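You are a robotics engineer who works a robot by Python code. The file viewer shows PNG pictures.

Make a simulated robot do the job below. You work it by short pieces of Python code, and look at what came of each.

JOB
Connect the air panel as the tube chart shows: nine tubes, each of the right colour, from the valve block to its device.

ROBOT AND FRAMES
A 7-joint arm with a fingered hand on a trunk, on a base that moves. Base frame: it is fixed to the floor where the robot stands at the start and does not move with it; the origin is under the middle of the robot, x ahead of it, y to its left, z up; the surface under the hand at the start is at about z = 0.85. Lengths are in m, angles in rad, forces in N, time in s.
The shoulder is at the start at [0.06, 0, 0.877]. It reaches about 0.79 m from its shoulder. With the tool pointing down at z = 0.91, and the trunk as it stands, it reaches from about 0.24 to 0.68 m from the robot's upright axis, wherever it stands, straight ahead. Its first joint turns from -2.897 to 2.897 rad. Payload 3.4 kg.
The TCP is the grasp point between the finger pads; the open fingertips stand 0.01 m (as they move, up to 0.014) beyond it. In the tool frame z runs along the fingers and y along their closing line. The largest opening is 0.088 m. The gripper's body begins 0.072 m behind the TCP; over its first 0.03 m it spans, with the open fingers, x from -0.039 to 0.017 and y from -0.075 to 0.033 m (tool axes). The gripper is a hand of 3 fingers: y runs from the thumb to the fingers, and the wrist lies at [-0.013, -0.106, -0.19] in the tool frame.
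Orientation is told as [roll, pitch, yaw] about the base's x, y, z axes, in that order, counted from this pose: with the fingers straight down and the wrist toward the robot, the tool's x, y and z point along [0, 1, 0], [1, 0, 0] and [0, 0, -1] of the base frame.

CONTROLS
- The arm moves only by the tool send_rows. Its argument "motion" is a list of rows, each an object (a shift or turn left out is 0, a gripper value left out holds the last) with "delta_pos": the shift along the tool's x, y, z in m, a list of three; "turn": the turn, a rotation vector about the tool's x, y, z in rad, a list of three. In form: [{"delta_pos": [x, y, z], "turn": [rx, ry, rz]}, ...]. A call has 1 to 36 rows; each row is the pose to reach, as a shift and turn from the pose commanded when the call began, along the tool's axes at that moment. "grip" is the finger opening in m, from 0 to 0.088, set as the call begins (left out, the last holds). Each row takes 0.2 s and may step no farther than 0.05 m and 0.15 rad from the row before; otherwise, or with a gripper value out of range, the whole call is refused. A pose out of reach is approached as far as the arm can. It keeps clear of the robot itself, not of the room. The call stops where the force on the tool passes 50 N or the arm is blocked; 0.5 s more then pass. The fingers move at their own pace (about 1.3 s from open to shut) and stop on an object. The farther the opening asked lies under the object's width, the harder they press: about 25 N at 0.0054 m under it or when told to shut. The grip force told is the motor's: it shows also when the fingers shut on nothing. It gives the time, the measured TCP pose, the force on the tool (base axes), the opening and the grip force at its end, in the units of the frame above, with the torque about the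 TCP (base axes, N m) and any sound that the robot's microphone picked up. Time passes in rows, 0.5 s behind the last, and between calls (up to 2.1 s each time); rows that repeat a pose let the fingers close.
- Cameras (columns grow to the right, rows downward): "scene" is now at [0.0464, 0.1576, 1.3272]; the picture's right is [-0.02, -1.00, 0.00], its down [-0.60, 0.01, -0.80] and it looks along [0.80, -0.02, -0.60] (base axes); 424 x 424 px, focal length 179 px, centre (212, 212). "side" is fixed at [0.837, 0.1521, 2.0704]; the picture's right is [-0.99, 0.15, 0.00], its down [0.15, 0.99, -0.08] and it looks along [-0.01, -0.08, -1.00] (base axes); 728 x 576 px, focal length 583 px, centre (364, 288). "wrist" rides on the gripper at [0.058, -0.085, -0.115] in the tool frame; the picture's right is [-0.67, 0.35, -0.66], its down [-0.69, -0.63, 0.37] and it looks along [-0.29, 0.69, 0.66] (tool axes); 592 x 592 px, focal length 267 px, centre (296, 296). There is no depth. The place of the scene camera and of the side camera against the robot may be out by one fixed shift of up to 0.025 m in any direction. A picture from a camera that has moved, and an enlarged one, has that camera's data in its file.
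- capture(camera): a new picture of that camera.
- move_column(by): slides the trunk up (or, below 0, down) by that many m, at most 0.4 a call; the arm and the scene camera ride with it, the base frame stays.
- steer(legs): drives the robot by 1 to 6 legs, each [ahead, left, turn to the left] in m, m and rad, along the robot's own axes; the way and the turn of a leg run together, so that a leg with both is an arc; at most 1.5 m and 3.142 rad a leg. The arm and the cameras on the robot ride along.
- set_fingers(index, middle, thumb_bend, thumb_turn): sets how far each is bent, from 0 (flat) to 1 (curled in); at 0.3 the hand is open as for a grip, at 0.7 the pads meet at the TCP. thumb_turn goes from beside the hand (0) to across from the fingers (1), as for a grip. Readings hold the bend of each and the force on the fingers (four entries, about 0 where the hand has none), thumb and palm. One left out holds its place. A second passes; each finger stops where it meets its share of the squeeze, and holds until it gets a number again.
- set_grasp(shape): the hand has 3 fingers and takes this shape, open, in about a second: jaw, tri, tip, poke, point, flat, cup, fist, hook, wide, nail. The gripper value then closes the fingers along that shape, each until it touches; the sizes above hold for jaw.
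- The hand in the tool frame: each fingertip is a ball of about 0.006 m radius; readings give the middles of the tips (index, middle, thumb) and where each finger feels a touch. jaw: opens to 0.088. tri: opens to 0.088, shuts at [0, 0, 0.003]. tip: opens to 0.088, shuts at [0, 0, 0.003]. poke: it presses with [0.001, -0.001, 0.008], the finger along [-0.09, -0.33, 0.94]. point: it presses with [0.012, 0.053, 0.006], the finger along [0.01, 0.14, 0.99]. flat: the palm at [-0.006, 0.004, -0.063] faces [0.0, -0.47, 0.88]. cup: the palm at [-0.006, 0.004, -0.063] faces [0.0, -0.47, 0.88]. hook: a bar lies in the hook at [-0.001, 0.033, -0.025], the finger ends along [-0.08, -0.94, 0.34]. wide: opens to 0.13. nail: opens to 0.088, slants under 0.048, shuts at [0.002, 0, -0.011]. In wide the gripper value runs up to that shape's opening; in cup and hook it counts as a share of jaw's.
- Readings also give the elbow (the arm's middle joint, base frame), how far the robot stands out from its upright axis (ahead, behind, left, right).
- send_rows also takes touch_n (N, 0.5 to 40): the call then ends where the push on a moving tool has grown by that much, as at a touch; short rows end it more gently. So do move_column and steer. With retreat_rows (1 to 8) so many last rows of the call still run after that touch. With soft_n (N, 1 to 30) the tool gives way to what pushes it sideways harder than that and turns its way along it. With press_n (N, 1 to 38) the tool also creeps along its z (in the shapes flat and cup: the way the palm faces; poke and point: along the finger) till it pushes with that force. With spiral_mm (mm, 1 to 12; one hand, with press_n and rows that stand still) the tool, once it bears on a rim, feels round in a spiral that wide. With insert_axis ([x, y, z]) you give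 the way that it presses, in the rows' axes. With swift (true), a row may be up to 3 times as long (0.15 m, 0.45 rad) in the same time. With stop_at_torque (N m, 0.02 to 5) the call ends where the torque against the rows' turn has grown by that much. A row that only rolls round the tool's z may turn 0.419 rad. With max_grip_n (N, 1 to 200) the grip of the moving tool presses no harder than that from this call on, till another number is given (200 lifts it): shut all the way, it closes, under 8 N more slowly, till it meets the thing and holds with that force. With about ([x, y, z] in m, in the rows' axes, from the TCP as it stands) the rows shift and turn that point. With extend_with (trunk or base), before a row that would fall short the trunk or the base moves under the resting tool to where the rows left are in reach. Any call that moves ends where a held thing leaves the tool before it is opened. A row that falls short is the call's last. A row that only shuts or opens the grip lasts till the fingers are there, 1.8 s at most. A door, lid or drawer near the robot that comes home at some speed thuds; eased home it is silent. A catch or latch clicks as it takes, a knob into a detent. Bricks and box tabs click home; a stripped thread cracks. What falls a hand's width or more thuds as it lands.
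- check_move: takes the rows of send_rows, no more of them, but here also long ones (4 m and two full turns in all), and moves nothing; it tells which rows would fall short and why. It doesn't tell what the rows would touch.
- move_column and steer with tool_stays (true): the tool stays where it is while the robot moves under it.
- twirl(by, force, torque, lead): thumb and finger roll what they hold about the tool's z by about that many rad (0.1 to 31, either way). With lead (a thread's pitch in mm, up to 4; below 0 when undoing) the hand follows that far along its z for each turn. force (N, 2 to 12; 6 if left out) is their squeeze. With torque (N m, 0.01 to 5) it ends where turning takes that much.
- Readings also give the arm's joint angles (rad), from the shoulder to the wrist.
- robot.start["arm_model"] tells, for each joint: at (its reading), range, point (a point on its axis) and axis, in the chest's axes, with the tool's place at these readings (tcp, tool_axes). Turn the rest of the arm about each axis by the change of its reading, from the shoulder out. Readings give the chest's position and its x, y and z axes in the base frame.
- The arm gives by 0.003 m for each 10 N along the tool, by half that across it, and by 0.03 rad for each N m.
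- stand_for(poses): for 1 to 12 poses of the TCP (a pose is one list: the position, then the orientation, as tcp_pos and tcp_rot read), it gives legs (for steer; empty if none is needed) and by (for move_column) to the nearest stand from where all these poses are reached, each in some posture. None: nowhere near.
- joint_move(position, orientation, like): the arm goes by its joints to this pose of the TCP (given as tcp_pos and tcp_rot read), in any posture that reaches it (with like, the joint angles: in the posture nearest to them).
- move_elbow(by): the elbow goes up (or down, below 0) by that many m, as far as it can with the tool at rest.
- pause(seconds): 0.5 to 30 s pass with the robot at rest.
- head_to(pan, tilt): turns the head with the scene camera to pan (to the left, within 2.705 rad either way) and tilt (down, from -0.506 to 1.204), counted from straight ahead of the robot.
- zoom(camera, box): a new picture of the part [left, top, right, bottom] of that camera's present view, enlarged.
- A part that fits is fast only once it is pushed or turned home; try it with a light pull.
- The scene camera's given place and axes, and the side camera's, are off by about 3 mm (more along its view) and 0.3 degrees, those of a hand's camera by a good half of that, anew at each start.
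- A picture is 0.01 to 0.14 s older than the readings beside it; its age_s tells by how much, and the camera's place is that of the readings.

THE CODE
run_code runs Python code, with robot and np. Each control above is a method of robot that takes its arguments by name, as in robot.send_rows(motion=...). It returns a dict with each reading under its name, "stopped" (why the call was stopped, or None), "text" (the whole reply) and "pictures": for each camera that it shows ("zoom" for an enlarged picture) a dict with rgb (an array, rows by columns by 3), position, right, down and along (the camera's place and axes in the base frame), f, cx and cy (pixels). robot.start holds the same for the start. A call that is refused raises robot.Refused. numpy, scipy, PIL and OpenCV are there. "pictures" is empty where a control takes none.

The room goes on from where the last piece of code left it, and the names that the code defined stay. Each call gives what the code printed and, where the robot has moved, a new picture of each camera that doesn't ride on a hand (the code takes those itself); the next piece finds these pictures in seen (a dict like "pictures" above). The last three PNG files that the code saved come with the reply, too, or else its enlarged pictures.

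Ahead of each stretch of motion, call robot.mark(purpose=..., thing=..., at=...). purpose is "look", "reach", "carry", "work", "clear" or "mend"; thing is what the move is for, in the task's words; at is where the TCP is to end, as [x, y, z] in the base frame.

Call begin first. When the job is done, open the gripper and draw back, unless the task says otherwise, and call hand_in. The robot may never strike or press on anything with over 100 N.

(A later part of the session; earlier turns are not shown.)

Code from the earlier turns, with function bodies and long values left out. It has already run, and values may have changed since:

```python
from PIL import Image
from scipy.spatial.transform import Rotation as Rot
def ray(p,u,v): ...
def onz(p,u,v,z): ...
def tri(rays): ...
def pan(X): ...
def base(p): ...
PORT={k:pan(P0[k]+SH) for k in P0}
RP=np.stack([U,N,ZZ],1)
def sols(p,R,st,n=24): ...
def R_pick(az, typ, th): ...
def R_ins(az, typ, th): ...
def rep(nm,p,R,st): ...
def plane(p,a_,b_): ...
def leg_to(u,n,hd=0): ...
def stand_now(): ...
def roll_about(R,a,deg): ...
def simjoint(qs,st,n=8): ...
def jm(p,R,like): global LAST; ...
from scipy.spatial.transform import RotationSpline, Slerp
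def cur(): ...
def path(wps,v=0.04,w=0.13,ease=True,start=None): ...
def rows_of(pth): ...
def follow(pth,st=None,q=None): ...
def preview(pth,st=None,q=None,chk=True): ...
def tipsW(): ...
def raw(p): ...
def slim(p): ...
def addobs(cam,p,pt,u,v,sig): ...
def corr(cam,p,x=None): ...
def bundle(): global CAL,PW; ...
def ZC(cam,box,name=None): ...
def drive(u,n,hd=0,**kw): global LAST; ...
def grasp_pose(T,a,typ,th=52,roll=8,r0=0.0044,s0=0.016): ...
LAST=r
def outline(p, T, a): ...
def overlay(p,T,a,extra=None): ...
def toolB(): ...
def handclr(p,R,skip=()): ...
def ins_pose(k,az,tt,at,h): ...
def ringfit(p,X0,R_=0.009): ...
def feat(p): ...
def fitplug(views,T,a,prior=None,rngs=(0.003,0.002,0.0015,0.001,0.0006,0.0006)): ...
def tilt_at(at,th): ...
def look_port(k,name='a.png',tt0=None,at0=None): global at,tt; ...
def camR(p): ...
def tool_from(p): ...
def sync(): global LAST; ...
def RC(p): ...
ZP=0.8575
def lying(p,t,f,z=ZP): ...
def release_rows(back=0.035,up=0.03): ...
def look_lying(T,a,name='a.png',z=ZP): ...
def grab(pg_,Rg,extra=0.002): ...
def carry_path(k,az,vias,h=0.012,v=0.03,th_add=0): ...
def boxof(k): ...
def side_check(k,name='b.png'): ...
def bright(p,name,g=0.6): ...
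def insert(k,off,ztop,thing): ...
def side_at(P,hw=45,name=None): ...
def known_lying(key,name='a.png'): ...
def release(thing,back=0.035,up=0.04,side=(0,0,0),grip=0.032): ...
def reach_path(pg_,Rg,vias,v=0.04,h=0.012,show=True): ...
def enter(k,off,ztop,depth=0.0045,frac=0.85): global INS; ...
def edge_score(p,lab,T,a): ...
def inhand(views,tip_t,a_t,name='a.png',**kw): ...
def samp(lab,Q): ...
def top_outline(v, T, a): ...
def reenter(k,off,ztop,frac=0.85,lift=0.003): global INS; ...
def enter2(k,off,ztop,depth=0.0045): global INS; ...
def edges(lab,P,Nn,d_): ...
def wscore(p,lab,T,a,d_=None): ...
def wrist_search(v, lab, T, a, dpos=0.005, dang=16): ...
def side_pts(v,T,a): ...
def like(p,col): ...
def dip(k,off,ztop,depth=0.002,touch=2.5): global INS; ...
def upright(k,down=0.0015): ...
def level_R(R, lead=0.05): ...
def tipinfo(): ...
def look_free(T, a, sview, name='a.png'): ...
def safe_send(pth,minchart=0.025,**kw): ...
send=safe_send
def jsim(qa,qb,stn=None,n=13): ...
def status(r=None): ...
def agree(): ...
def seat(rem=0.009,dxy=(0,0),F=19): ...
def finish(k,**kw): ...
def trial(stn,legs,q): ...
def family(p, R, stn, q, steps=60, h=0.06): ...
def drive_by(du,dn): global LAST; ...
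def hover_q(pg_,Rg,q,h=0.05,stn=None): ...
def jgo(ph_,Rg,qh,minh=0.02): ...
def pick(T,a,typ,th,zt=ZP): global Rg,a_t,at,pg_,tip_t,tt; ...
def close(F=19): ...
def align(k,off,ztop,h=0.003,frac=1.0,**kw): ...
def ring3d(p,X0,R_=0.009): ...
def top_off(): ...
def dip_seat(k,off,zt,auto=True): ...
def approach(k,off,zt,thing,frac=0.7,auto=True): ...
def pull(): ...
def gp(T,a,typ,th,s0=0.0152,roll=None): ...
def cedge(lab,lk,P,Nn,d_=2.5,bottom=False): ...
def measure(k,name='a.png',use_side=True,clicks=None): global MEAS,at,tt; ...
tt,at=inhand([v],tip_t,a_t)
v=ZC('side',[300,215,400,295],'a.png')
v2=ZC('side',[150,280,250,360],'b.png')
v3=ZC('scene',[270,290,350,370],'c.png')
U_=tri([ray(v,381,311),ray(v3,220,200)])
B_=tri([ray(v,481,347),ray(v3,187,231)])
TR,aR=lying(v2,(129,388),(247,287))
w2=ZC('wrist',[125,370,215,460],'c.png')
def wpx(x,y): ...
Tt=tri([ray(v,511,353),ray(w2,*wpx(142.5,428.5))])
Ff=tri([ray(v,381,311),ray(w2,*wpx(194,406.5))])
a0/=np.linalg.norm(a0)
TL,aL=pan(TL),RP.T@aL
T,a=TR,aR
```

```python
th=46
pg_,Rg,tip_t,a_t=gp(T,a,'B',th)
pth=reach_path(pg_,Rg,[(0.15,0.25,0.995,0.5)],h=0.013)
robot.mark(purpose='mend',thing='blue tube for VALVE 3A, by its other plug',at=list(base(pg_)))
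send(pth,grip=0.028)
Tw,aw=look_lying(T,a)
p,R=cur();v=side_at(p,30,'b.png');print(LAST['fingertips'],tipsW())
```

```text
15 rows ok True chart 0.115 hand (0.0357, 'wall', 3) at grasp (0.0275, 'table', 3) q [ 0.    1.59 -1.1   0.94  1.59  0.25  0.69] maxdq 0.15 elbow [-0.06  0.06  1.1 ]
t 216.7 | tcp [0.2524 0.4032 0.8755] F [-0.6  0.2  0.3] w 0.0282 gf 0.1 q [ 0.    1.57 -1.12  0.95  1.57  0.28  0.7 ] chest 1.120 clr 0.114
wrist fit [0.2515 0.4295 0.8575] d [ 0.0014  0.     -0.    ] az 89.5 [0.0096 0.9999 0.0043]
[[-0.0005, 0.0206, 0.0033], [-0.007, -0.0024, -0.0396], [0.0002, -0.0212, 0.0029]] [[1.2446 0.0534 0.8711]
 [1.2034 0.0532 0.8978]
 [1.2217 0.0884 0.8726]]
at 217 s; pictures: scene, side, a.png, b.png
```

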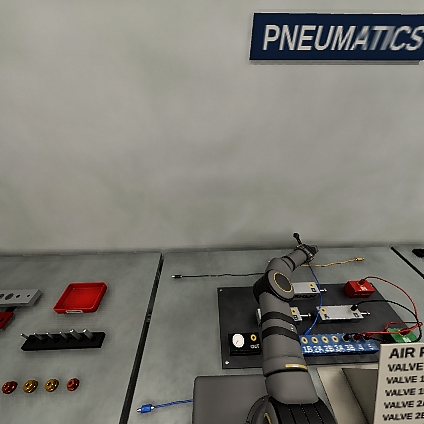

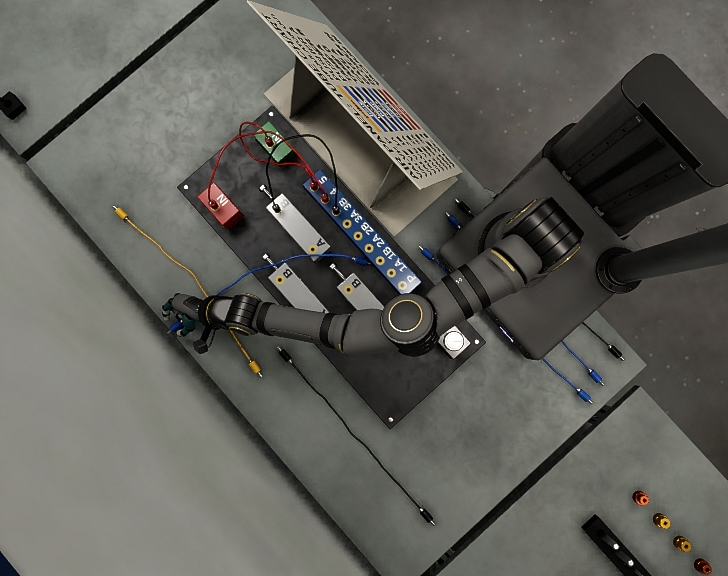

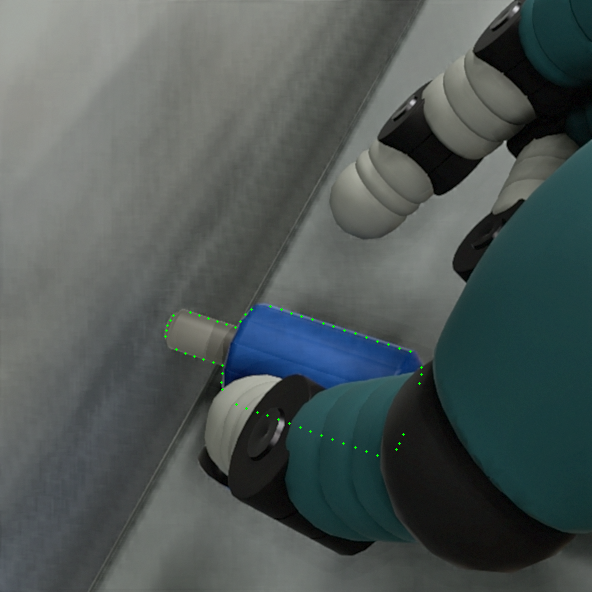

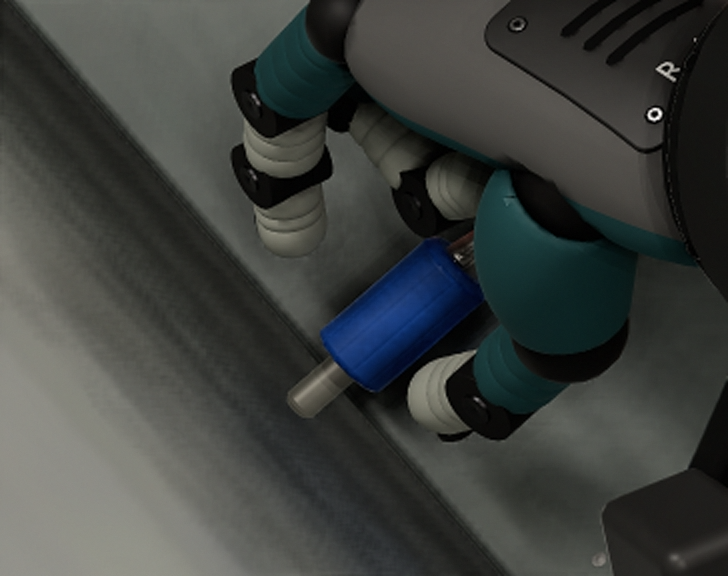

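```python
def skew():
    ft=np.array(LAST['fingertips']);d=ft[2]-ft[0];rt=np.array([-at[2],0,at[0]]);rt/=np.linalg.norm(rt)
    print('tip distance %.4f radial skew %.4f axial %.4f'%(np.linalg.norm(d),-d@rt,d[[0,2]]@at[[0,2]]),'gf',LAST['grasp_force'],'touch',LAST.get('touch'));return np.linalg.norm(d),-d@rt
def pick(T,a,typ,th,zt=ZP,F=17):
    global tt,at,pg_,Rg,tip_t,a_t
    pg_,Rg,tip_t,a_t=gp(T,a,typ,th);grab(pg_,Rg)
    if max(tipsW()[[0,2]][:,2])<zt+0.0032:
        r=close(F);v=ZC('wrist',[225,305,325,405]);tt,at=inhand([v],tip_t,a_t);d,s=skew()
        return d>0.0228 and abs(s)<0.003
    print('TOO HIGH');return False
ok=pick(0.35*T+0.65*Tw,a,'B',th);print(ok)
p,R=cur();vs=side_at(p,24);bright(vs,'b.png',0.7)
```

```text
t 218.4 | tcp [0.2496 0.4048 0.8593] F [0.5 0.4 0.2] w 0.0282 gf 0.0 q [ 0.01  1.61 -1.13  0.91  1.54  0.26  0.77] chest 1.120 clr 0.114
tips z [np.float64(0.8565), np.float64(0.8581)]
t 220.4 | tcp [0.2496 0.4048 0.8591] F [0.5 0.4 0.6] w 0.0077 gf 16.9 q [ 0.01  1.61 -1.13  0.91  1.54  0.26  0.77] chest 1.120 clr 0.114
   > mean force: [-0.14, 0.06, 0.16]
[[0.0005, 0.0079, 0.0042], [-0.007, -0.0034, -0.0458], [-0.0002, -0.0132, 0.0023]]
score 11.9 tip_t [ 0.019  -0.0046  0.0173] a_t [ 0.7564 -0.1147  0.644 ] theta 49.6 tip(panel) [0.2449 0.4301 0.8602] axis [-0.1079  0.992   0.066 ]
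tip distance 0.0212 radial skew 0.0010 axial -0.0018 gf 16.9 touch [[0.0012, 0.005, 0.005], None, [0.0006, -0.0087, 0.0021]]
False
at 220 s; pictures: scene, side, a.png, b.png
```

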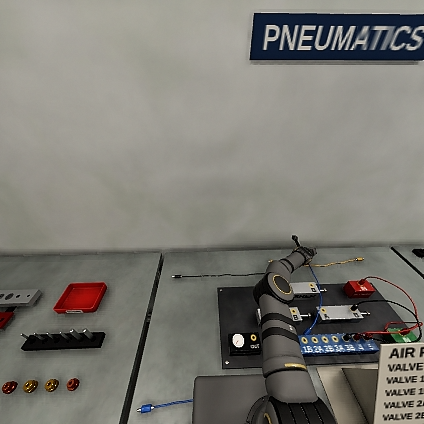

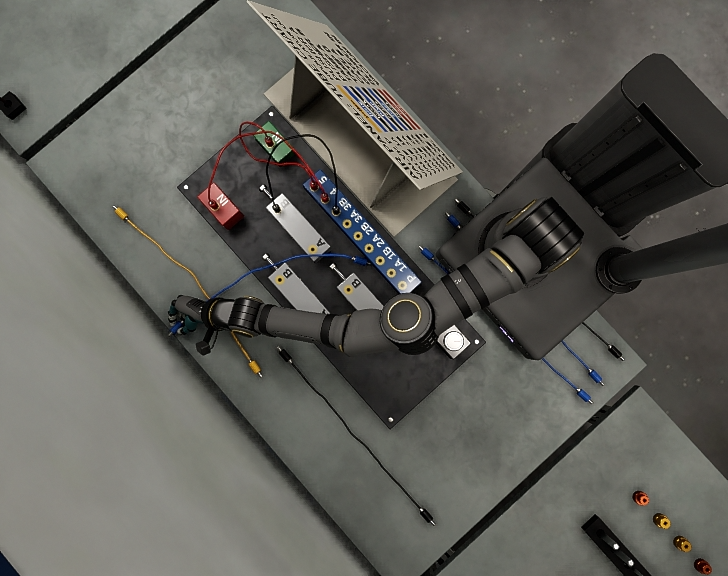

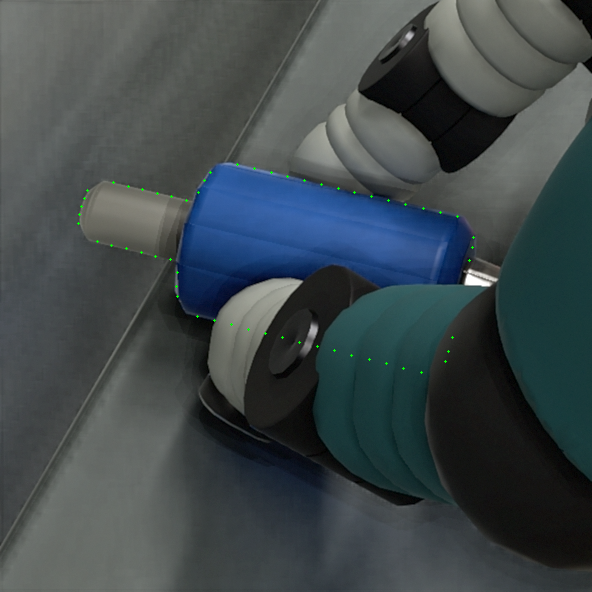

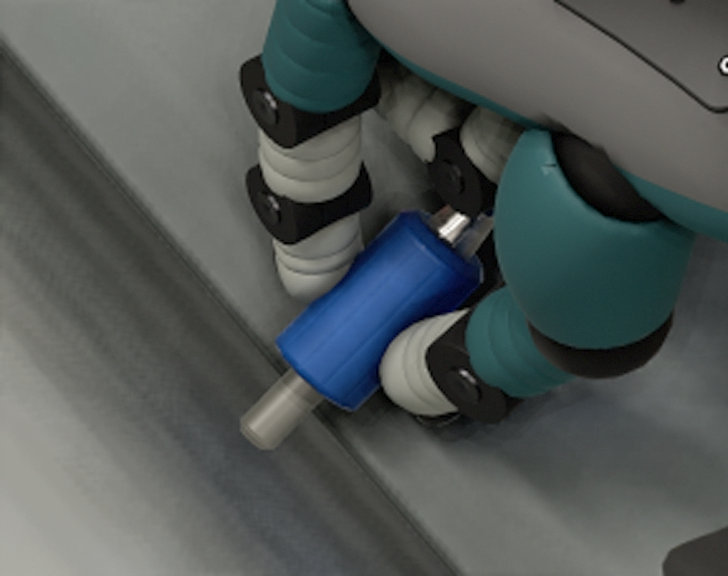

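```python
p,R=cur()
def pitched(R,deg): return R@Rot.from_rotvec([0,np.radians(deg),0]).as_matrix()
Rt_=pitched(R,20);print(Rt_[:,2],R[:,2])
pth=path([(p+[-0.002,-0.008,0.04],R),(np.array([0.215,0.345,1.06]),pitched(R,8)),(np.array([0.19,0.32,1.22]),pitched(R,16)),(np.array([0.18,0.35,1.32]),Rt_)],v=0.028)
f=preview(pth)
for (P,Q),x in list(zip(pth,f))[::3]: print(P.round(3),x[0].round(2),'%.3f'%x[2],handclr(P,Q))
```

```text
[-0.0029  0.8996 -0.4367] [-0.0092  0.696  -0.718 ]
19 rows; ok True min clr 0.116 end q [-0.48  0.84 -1.67  1.3   1.28  0.67  0.88] max dq 0.15
every row is in reach
fingertips at the last pose, as now bent (base frame): [[1.154, 0.097, 1.319], [1.107, 0.079, 1.333], [1.14, 0.113, 1.319]]
[0.249 0.402 0.873] [-0.02  1.56 -1.11  0.97  1.58  0.26  0.69] 0.116 (0.0368, 'wall', 3)
[0.24  0.38  0.952] [-0.14  1.3  -1.08  1.29  1.82  0.29  0.3 ] 0.127 (0.0585, 'wall', 3)
[0.222 0.354 1.027] [-0.3   1.11 -1.19  1.55  1.93  0.36  0.13] 0.138 (0.0857, 'wall', 3)
[0.207 0.335 1.106] [-0.43  0.92 -1.31  1.67  1.79  0.38  0.18] 0.140 (0.1046, 'wall', 3)
[0.194 0.322 1.186] [-0.56  0.79 -1.47  1.69  1.56  0.41  0.38] 0.140 (0.1182, 'wall', 3)
[0.185 0.328 1.267] [-0.59  0.8  -1.63  1.54  1.36  0.55  0.66] 0.140 (0.1122, 'wall', 3)
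[0.18 0.35 1.32] [-0.48  0.84 -1.67  1.3   1.28  0.67  0.88] 0.140 (0.0903, 'wall', 3)
at 220 s; pictures: scene, side
```

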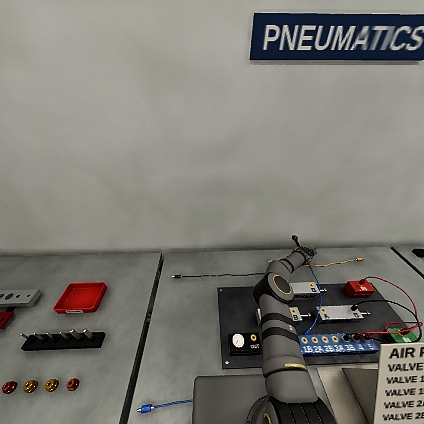

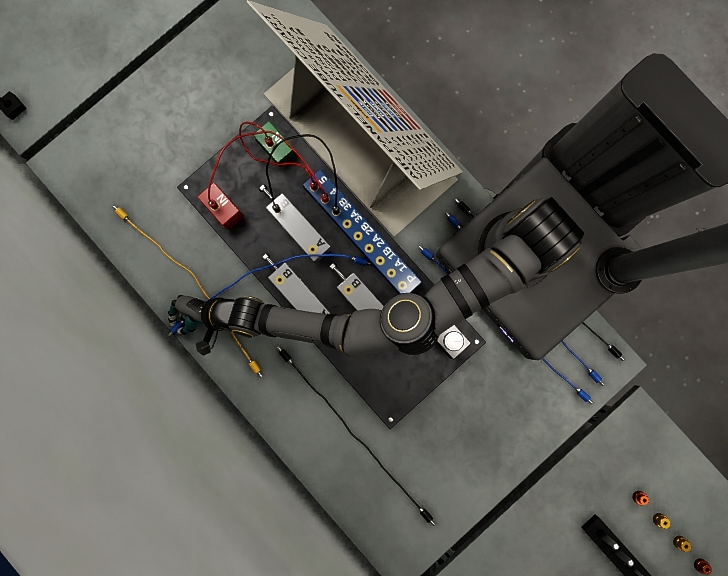

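```python
robot.mark(purpose='mend',thing='blue tube: lift its fallen end out of the channel',at=list(base(pth[-1][0])))
r=send(pth[:7],grip=0.0,max_grip_n=12);d,s=skew()
if not r['stopped'] and abs(s)<0.0028 and r['grasp_force']>7:
    r=send(pth[7:]+[pth[-1]]*2);skew()
v=ZC('side',[130,220,400,420],'a.png');v3=ZC('scene',[220,130,400,370],'b.png');w=ZC('wrist',[0,0,592,592],'c.png')
```

```text
t 222.6 | tcp [0.2217 0.3505 1.0292] F [ 0.7 -0.1 -0.4] w 0.008 gf 11.7 q [-0.31  1.13 -1.22  1.56  1.95  0.38  0.13] chest 1.120 clr 0.139
tip distance 0.0227 radial skew 0.0027 axial -0.0005 gf 11.7 touch [[0.0014, 0.0056, 0.0039], None, [0.0015, -0.0092, 0.0018]]
t 225.8 | tcp [0.1802 0.3509 1.3194] F [-0.2 -0.3  0.2] w 0.0087 gf 11.7 q [-0.46  0.86 -1.67  1.28  1.28  0.69  0.89] chest 1.118 clr 0.140
   > mean force: [-0.01, 0.0, 0.42]
tip distance 0.0222 radial skew 0.0010 axial -0.0014 gf 11.7 touch [[0.0011, 0.0061, 0.0042], None, [0.0002, -0.009, 0.0032]]
at 227 s; pictures: scene, side, a.png, b.png, c.png
```

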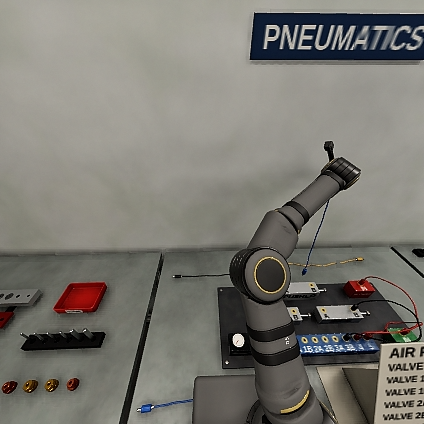

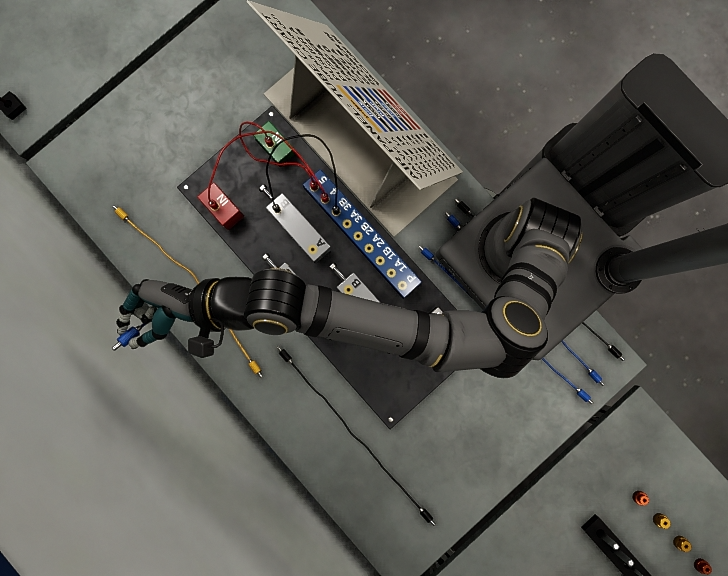

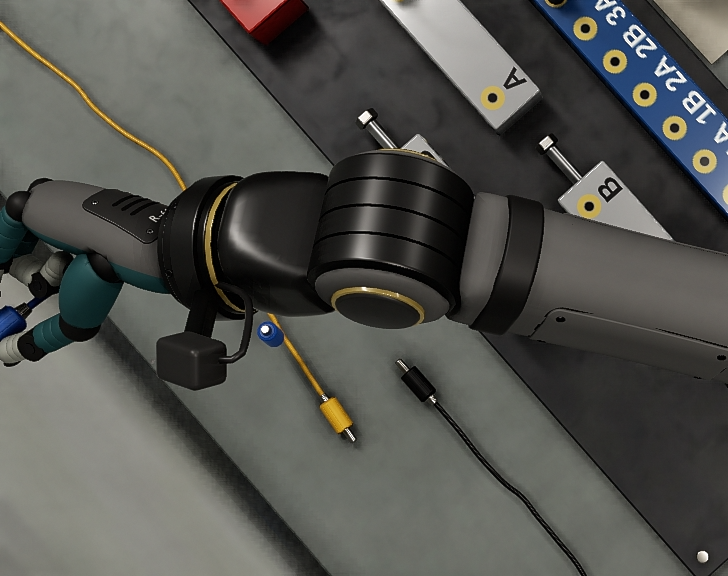

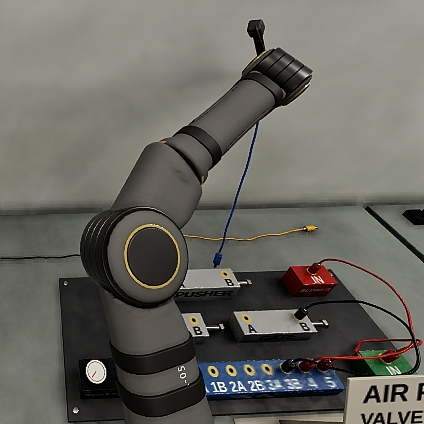

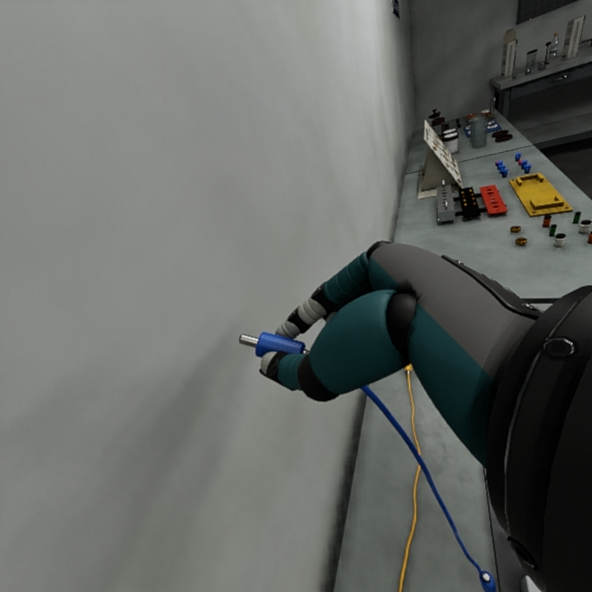

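```python
ims=[]
for i in range(4):
    s_=ZC('scene',[270,230,340,300]);ims.append(s_['rgb']);print(s_['raw'].keys() if i==0 else '', )
Image.fromarray(np.hstack(ims)).save('a.png')
v=ZC('wrist',[225,305,325,405]);tt,at=inhand([v],tt,at,'b.png')
vs=ZC('side',[180,270,300,366],'c.png')
```

```text
dict_keys(['position', 'right', 'down', 'along', 'f', 'cx', 'cy', 'age_s'])



score 11.1 tip_t [ 0.0199 -0.0028  0.0172] a_t [ 0.7985 -0.0747  0.5973] theta 53.2 tip(panel) [0.1772 0.3758 1.3288] axis [-0.0615  0.8861  0.4593]
at 231 s; pictures: a.png, b.png, c.png
```

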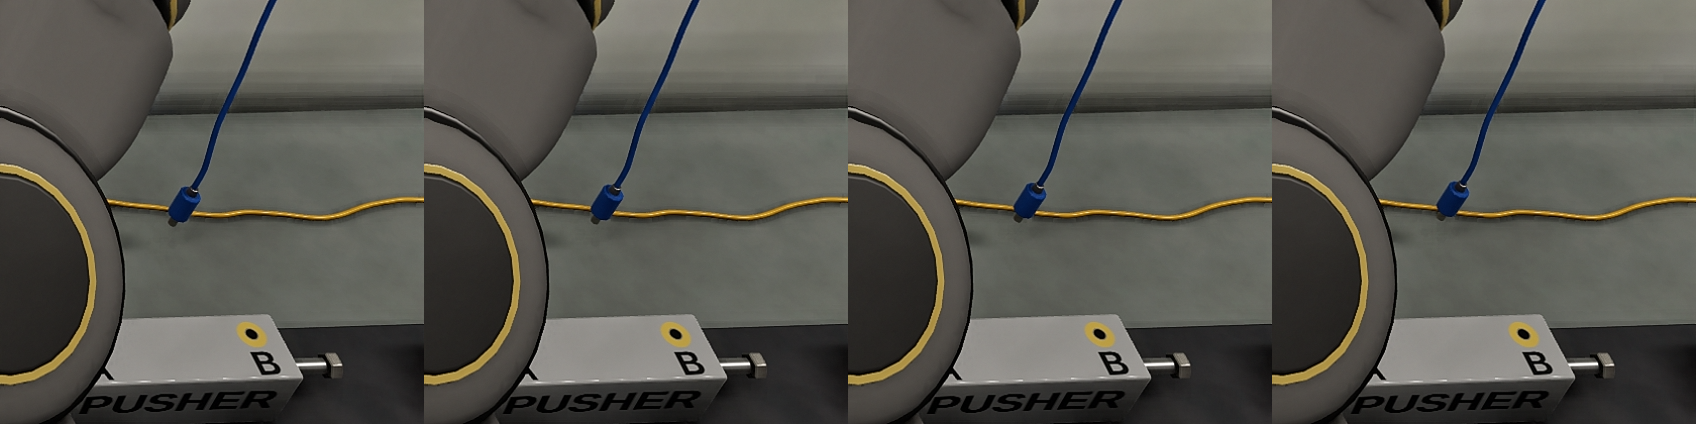

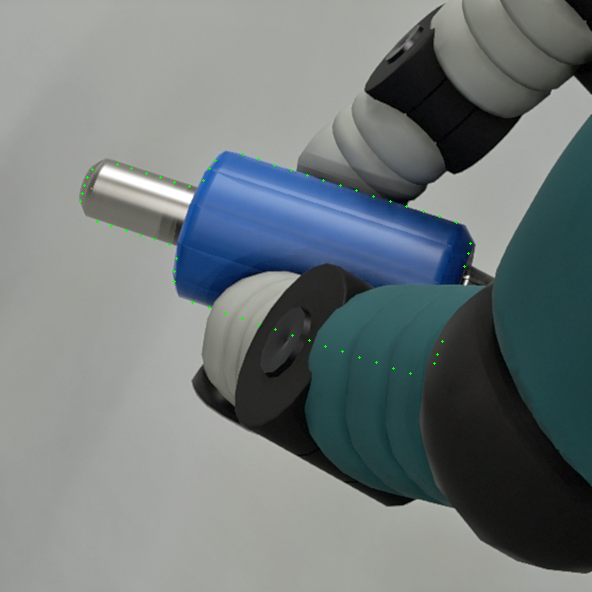

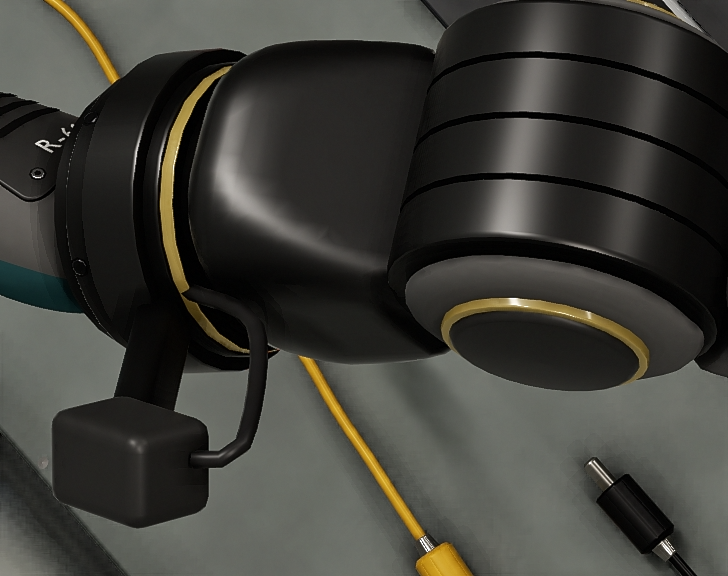

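```python
s_=ZC('scene',[270,230,340,300],'a.png');w=ZC('wrist',[440,520,512,592],'b.png')
p,R=cur()
def carry2(k,az,pre,vias,h=0.012,v=0.03,th_add=0):
    au=tilt_at(at,np.degrees(np.arctan2(abs(at[0]),at[2]))+th_add)
    p2,R2=ins_pose(k,az,tt,au,h);p,R=cur();sl=Slerp([0,1],Rot.from_matrix([R,R2]))
    wps=[(np.array(x[:3]),sl(x[3]).as_matrix()) for x in vias]+[(p2+[0,0,0.03],R2),(p2,R2)]
    pth=pre+path(wps,v=v,start=pre[-1]);p1,R1=ins_pose(k,az,tt,au,-0.016)
    f=follow(pth+[(p1,R1)])
    print(k,az,len(pth),'rows ok',all(x[1] for x in f),'chart %.3f'%min(x[2] for x in f),'hand',min(handclr(*x) for x in pth[1:]),'seat',handclr(p1,R1,skip=boxof(k)),'q',f[-1][0].round(2),'maxdq %.2f'%np.abs(np.diff([x[0] for x in f],axis=0)).max())
    return pth
pre=path([(np.array([0.235,0.385,1.30]),R)],v=0.0125)
for az in (-50,-44):
    pth=carry2('3A',az,pre,[(0.232,0.36,1.245,0.04),(0.205,0.24,1.12,0.4),(0.18,0.09,1.01,0.85)],th_add=2)
f=follow(pth)
for (P,Q),x in list(zip(pth,f))[::3]: print(P.round(3),x[0].round(2),'%.3f'%x[2],handclr(P,Q),(Q@at).round(2))
for X in [(0.2,0.33),(0.2,0.30),(0.17,0.31),(0.23,0.3)]:
    print(X,[handclr(*gp(np.array([*X,ZP]),np.array([np.cos(z_),np.sin(z_),0]),'B',46)[:2]) for z_ in np.radians([70,90,120])])
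```

```text
3A -50 29 rows ok True chart 0.096 hand (0.0158, 'plug3B', 3) seat (0.0014, 'tamp', 14) q [-1.03  1.56 -1.18  2.38  0.86  0.3  -0.02] maxdq 0.14
3A -44 29 rows ok True chart 0.093 hand (0.0181, 'plug3B', 3) seat (0.0136, 'tamp', 14) q [-1.03  1.48 -1.14  2.45  0.96  0.12 -0.18] maxdq 0.15
[0.185 0.355 1.317] [-0.44  0.86 -1.65  1.27  1.3   0.68  0.88] 0.140 (0.0857, 'wall', 3) [-0.06  0.89  0.46]
[0.214 0.372 1.307] [-0.26  0.9  -1.56  1.12  1.33  0.68  0.9 ] 0.136 (0.0678, 'wall', 3) [-0.06  0.89  0.46]
[0.235 0.385 1.3  ] [-0.13  0.95 -1.51  0.99  1.36  0.69  0.94] 0.124 (0.0553, 'wall', 3) [-0.06  0.89  0.46]
[0.231 0.354 1.235] [-0.3   0.89 -1.47  1.32  1.41  0.59  0.59] 0.139 (0.0855, 'wall', 3) [-0.11  0.93  0.34]
[0.218 0.297 1.171] [-0.48  0.87 -1.54  1.58  1.29  0.58  0.28] 0.140 (0.1371, 'wall', 3) [-0.21  0.98 -0.01]
[0.204 0.236 1.116] [-0.64  0.91 -1.62  1.81  1.15  0.55  0.05] 0.140 (0.1929, 'wall', 3) [-0.25  0.9  -0.36]
[0.194 0.18  1.071] [-0.77  1.02 -1.64  1.98  1.02  0.5  -0.11] 0.140 (0.1545, 'pusher', 0) [-0.23  0.7  -0.67]
[0.185 0.122 1.031] [-0.88  1.16 -1.61  2.15  0.9   0.43 -0.22] 0.140 (0.1188, 'pusher', 0) [-0.16  0.42 -0.89]
[0.174 0.05  0.993] [-1.02  1.26 -1.51  2.39  0.85  0.28 -0.3 ] 0.130 (0.0818, 'plug3B', 0) [-0.05  0.15 -0.99]
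[0.168 0.003 0.941] [-1.07  1.4  -1.27  2.5   0.89  0.16 -0.25] 0.099 (0.024, 'plug3B', 3) [ 0.02 -0.02 -1.  ]
(0.2, 0.33) [(0.0154, 'pusher', 11), (-0.0033, 'pusher', 11), (0.0026, 'pusher', 11)]
(0.2, 0.3) [(-0.0051, 'pusher', 11), (-0.0175, 'pusher', 10), (0.0022, 'pusher', 11)]
(0.17, 0.31) [(0.0002, 'pusher', 11), (-0.0106, 'pusher', 10), (-0.0127, 'pusher', 10)]
(0.23, 0.3) [(-0.0051, 'pusher', 11), (-0.0149, 'pusher', 10), (0.0113, 'rodP', 10)]
at 231 s; pictures: a.png, b.png
```

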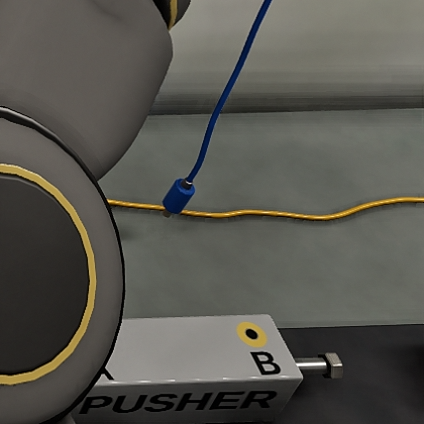

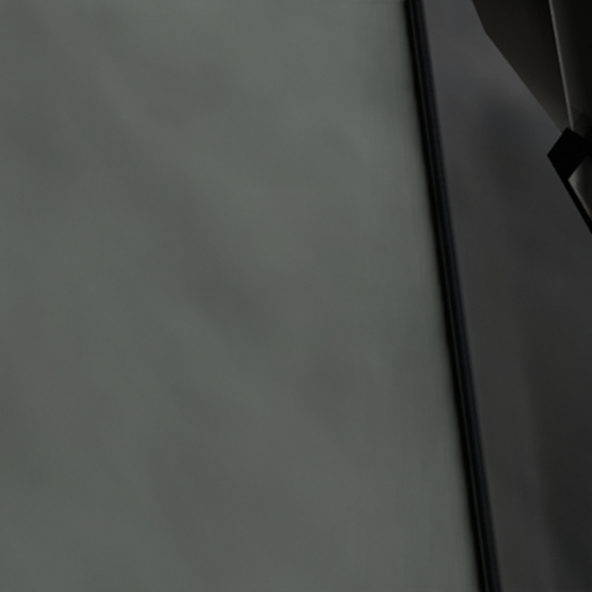

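```python
for z_ in (0.87,0.88,0.89): print(pan(onz(s_,168,214,z_)),pan(onz(s_,188,183,z_+0.042)))
for ang in (60,65,70,75,80,85,90,95,100):
    d=np.array([np.cos(np.radians(ang)),np.sin(np.radians(ang)),0]);X=PORT['3A']+d*0.33;X[2]=ZP
    print(ang,X.round(3),[handclr(*gp(X,np.array([np.cos(z_),np.sin(z_),0]),'B',t_)[:2])[:2] for t_ in (46,53) for z_ in np.radians([ang,ang+25])])
```

```text
[0.1828 0.3047 0.87  ] [0.1844 0.3011 0.912 ]
[0.1768 0.2974 0.88  ] [0.178  0.2934 0.922 ]
[0.1707 0.2901 0.89  ] [0.1716 0.2856 0.932 ]
60 [0.334 0.286 0.858] [(0.0128, 'plate'), (-0.0072, 'blower'), (0.0171, 'plate'), (-0.0033, 'blower')]
65 [0.308 0.299 0.858] [(0.0041, 'pusher'), (0.0138, 'blower'), (0.0189, 'pusher'), (0.018, 'blower')]
70 [0.282 0.31  0.858] [(0.0004, 'pusher'), (0.0128, 'rodP'), (0.0153, 'pusher'), (0.0254, 'rodP')]
75 [0.254 0.319 0.858] [(0.001, 'pusher'), (0.0083, 'pusher'), (0.0158, 'pusher'), (0.0155, 'pusher')]
80 [0.226 0.325 0.858] [(0.0006, 'pusher'), (-0.0029, 'pusher'), (0.0155, 'pusher'), (0.0074, 'pusher')]
85 [0.198 0.329 0.858] [(-0.0009, 'pusher'), (-0.0076, 'pusher'), (0.0141, 'pusher'), (0.0055, 'pusher')]
90 [0.169 0.33  0.858] [(-0.0032, 'pusher'), (-0.0074, 'pusher'), (0.0117, 'pusher'), (0.0057, 'pusher')]
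95 [0.14  0.329 0.858] [(-0.0057, 'pusher'), (-0.0075, 'pusher'), (0.0087, 'pusher'), (0.0054, 'pusher')]
100 [0.112 0.325 0.858] [(-0.0076, 'pusher'), (-0.0078, 'pusher'), (0.0057, 'pusher'), (0.0046, 'pusher')]
at 231 s; pictures: none, as the robot has not moved
```

```python
vz=ZC('side',[100,190,400,430])
for px in [(365,410),(335,370),(305,325),(290,285),(250,248),(225,200),(190,180),(150,140),(115,110),(72,72)]: print(pan(onz(vz,*px,0.852)).round(3))
for X in [(0.2,0.325),(0.22,0.32),(0.24,0.315),(0.26,0.305)]:
    print(X,[handclr(*gp(np.array([*X,ZP]),np.array([np.cos(z_),np.sin(z_),0]),'B',53)[:2])[:2] for z_ in np.radians([60,75,90,105,120])])
```

```text
[0.094 0.338 0.852]
[0.137 0.335 0.852]
[0.184 0.329 0.852]
[0.219 0.316 0.852]
[0.267 0.321 0.852]
[0.314 0.31  0.852]
[0.348 0.321 0.852]
[0.398 0.324 0.852]
[0.439 0.33  0.852]
[0.49  0.337 0.852]
(0.2, 0.325) [(0.0281, 'table'), (0.02, 'pusher'), (0.0089, 'pusher'), (0.0048, 'pusher'), (0.0093, 'pusher')]
(0.22, 0.32) [(0.0281, 'table'), (0.0165, 'pusher'), (0.0067, 'pusher'), (0.0045, 'pusher'), (0.0208, 'pusher')]
(0.24, 0.315) [(0.0281, 'table'), (0.0133, 'pusher'), (0.0049, 'pusher'), (0.0124, 'pusher'), (0.027, 'rodP')]
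(0.26, 0.305) [(0.0226, 'pusher'), (0.0079, 'pusher'), (0.007, 'pusher'), (0.0229, 'rodP'), (0.0281, 'table')]
at 231 s; pictures: 503_zoom.png
```

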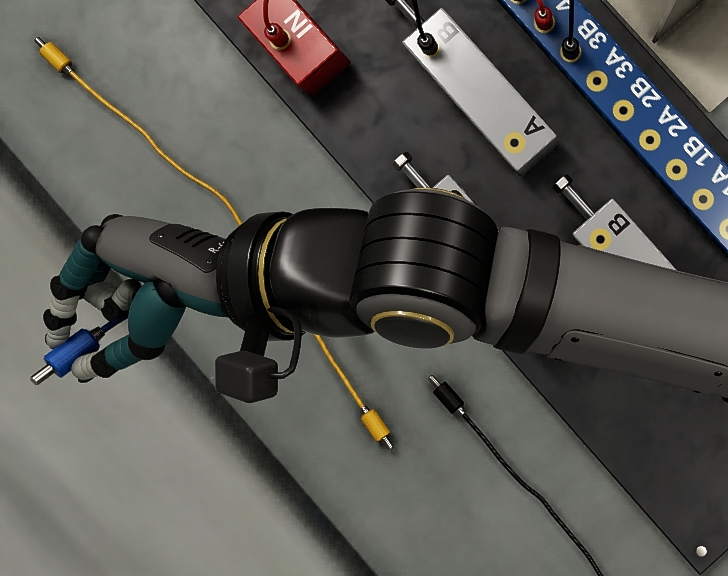

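```python
p,R=cur()
pre=path([(np.array([0.256,0.361,1.302]),R)],v=0.0135)
pth=carry2('3A',-45,pre,[(0.253,0.35,1.262,0.01),(0.243,0.32,1.215,0.1),(0.215,0.225,1.115,0.42),(0.182,0.09,1.01,0.85)],th_add=2)
print(robot.check_move(motion=rows_of(pth))['text'])
robot.mark(purpose='carry',thing='blue tube to VALVE 3A',at=list(base(pth[-1][0])))
r=send(pth);skew()
if not r['stopped']: off,zt=measure('3A')
```

```text
3A -45 30 rows ok True chart 0.093 hand (0.0177, 'plug3B', 3) seat (0.0112, 'tamp', 14) q [-1.03  1.5  -1.15  2.44  0.97  0.16 -0.17] maxdq 0.14
every row is in reach
fingertips at the last pose, as now bent (base frame): [[0.859, -0.085, 0.931], [0.854, -0.044, 0.967], [0.838, -0.079, 0.93]]
t 238.0 | tcp [0.1694 0.0022 0.9329] F [-0.3  0.2 -0.8] w 0.0073 gf 11.6 q [-1.05  1.44 -1.25  2.48  0.92  0.18 -0.24] chest 1.117 clr 0.097
tip distance 0.0215 radial skew -0.0003 axial -0.0010 gf 11.6 touch [[0.0014, 0.0053, 0.0044], None, [0.002, -0.0094, 0.0033]]
wrist only: score 12.9 ring-tip [-0.001   0.0007 -0.0142] axis [ 0.0476 -0.0111 -0.9988]
side: top score 0.81 depth 0.0001 lateral 0.0001; bottom score 0.62 dd 0.0006
joint: ring-tip [-0.002   0.0009 -0.0141] axis [ 0.0693 -0.0158 -0.9975] theta 51.6 ring [0.1678 0.0002 0.8938] ft [[0.0019, 0.0077, 0.0041], [0.0009, -0.0138, 0.0037]]
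at 238 s; pictures: scene, side, a.png
```

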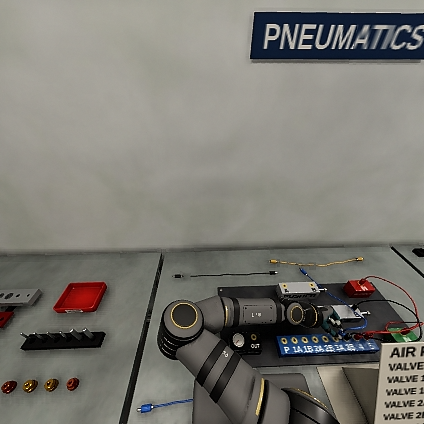

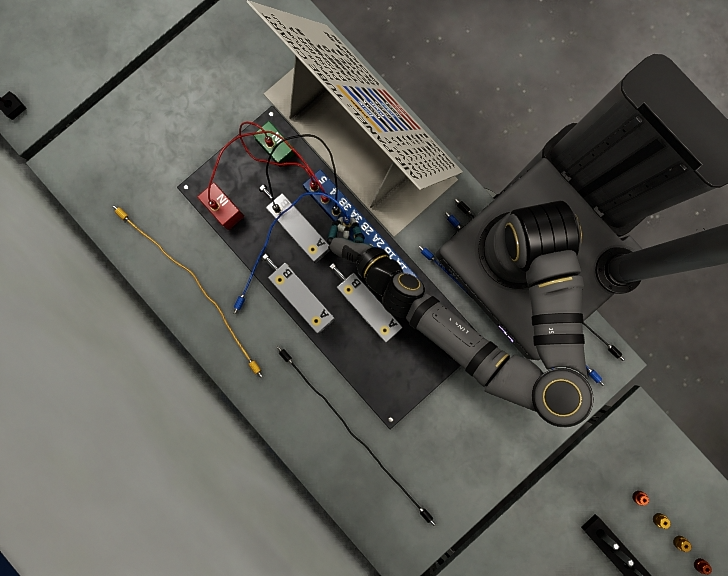

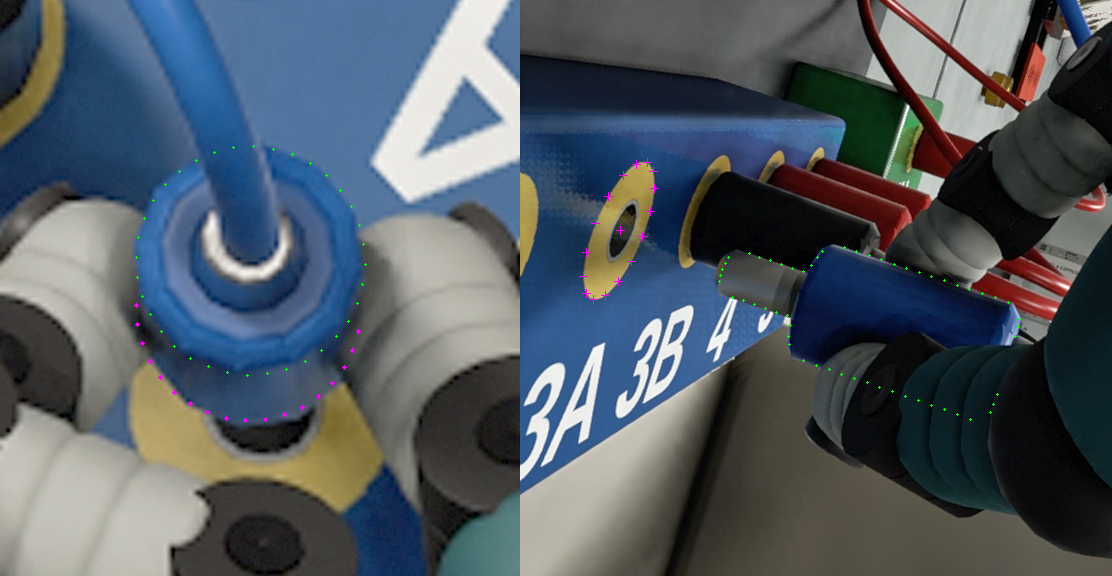

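```python
approach('3A',off,zt,'blue tube into VALVE 3A',0.7);skew()
```

```text
seat clearance (0.0138, 'plug3B', 3)
t 239.9 | tcp [0.1676 0.0039 0.9233] F [-0.7 -0.4 -0.9] w 0.0074 gf 13.2 q [-1.    1.36 -1.23  2.47  0.92  0.14 -0.27] chest 1.117 clr 0.096
wrist only: score 13.1 ring-tip [-0.0002 -0.0012 -0.0028] axis [ 0.0048  0.0194 -0.9998]
side: top score 0.81 depth -0.0010 lateral 0.0001; bottom score 0.87 dd -0.0000
joint: ring-tip [ 0.0007 -0.0014 -0.003 ] axis [ 0.0057  0.0192 -0.9998] theta 53.2 ring [0.1691 0.0012 0.8926] ft [[0.0019, 0.0077, 0.0041], [0.0018, -0.0124, 0.0032]]
t 242.0 | tcp [0.1689 0.0019 0.9166] F [-0.2  0.1  2.1] w 0.0074 gf 13.1 q [-0.99  1.36 -1.21  2.47  0.92  0.12 -0.26] chest 1.117 clr 0.093
depth 0.0019 [[0.0027, 0.0089, 0.0045], [-0.0074, -0.0019, -0.0492], [0.0027, -0.0133, 0.0021]]
   thumb-index dz 0.0004 mid y -0.0022 mid [ 0.1678 -0.0011  0.9142]
wrist only: score 12.5 ring-tip [ 0.001  -0.0004  0.0024] axis [-0.0736  0.0628 -0.9953]
side: top score 0.77 depth -0.0019 lateral 0.0003; bottom score 0.68 dd 0.0024
joint: ring-tip [-0.0006 -0.      0.0024] axis [ 0.0159  0.0434 -0.9989] theta 53.8 ring [0.1679 0.0007 0.893 ] ft [[0.0027, 0.0089, 0.0045], [0.0027, -0.0133, 0.0021]]
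lateral 0.0002 depth 0.0024 top [0.     0.0015]
t 244.4 | tcp [0.1674 0.0028 0.9039] F [-0.8  2.1 17.1] w 0.0066 gf 19.3 q [-0.97  1.4  -1.16  2.44  0.95  0.12 -0.23] chest 1.117 clr 0.092
   > heard: snap
   thumb-index dz 0.0018 mid y -0.0015 mid [ 0.1682 -0.0001  0.9026]
sank 0.0144
t 245.5 | tcp [0.1674 0.0017 0.9087] F [ 0.3 -1.3 -7.8] w 0.0066 gf 18.8 q [-0.98  1.38 -1.18  2.46  0.93  0.12 -0.24] chest 1.116 clr 0.092
   > mean force: [-0.1, -1.8, -6.07]
SEATED 3A pull -7.8
tip distance 0.0209 radial skew 0.0028 axial 0.0006 gf 18.8 touch [[0.0009, 0.0044, 0.0022], None, [0.0028, -0.01, 0.0033]]
at 246 s; pictures: scene, side, b.png, c.png, a.png
```

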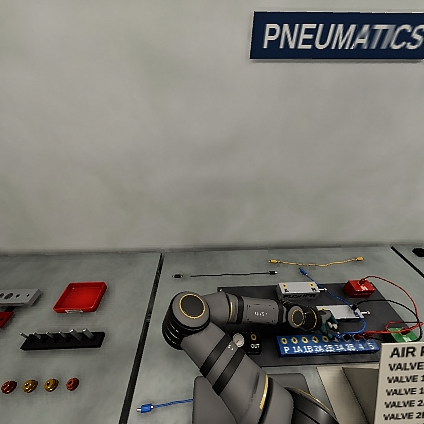

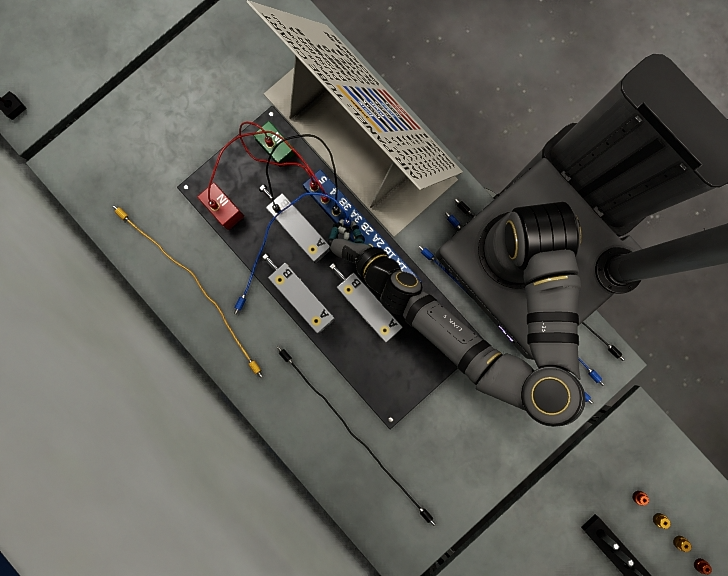

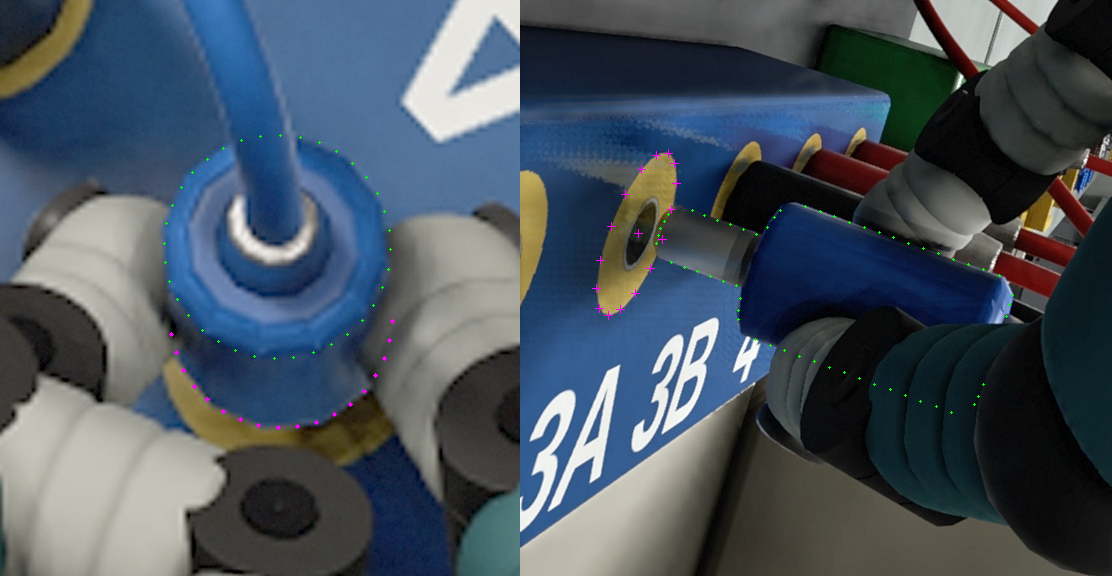

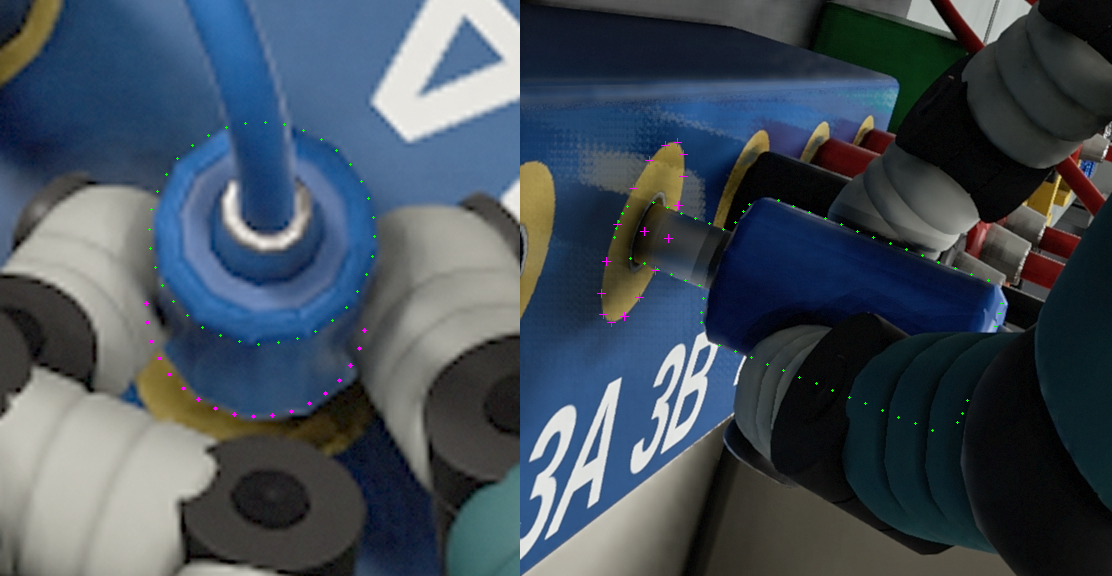

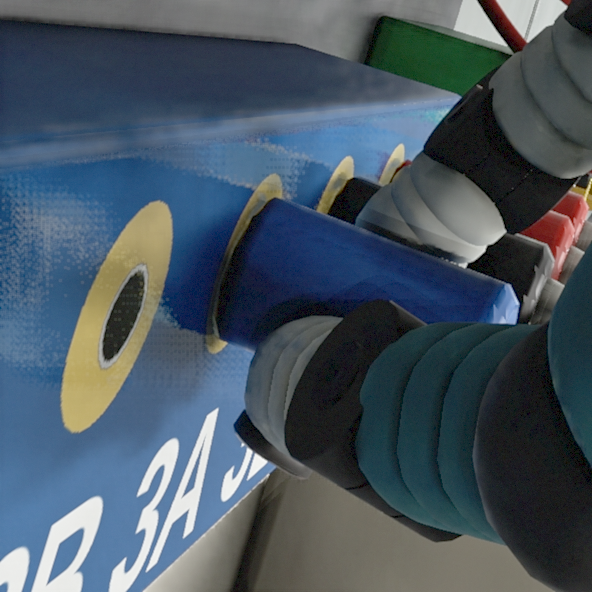

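```python
tv=ZC('side',[205,272,275,328],'a.png');s_=ZC('scene',[285,250,345,310],'b.png');vz=ZC('side',[200,150,400,330],'c.png')
```

```text
at 246 s; pictures: a.png, b.png, c.png
```

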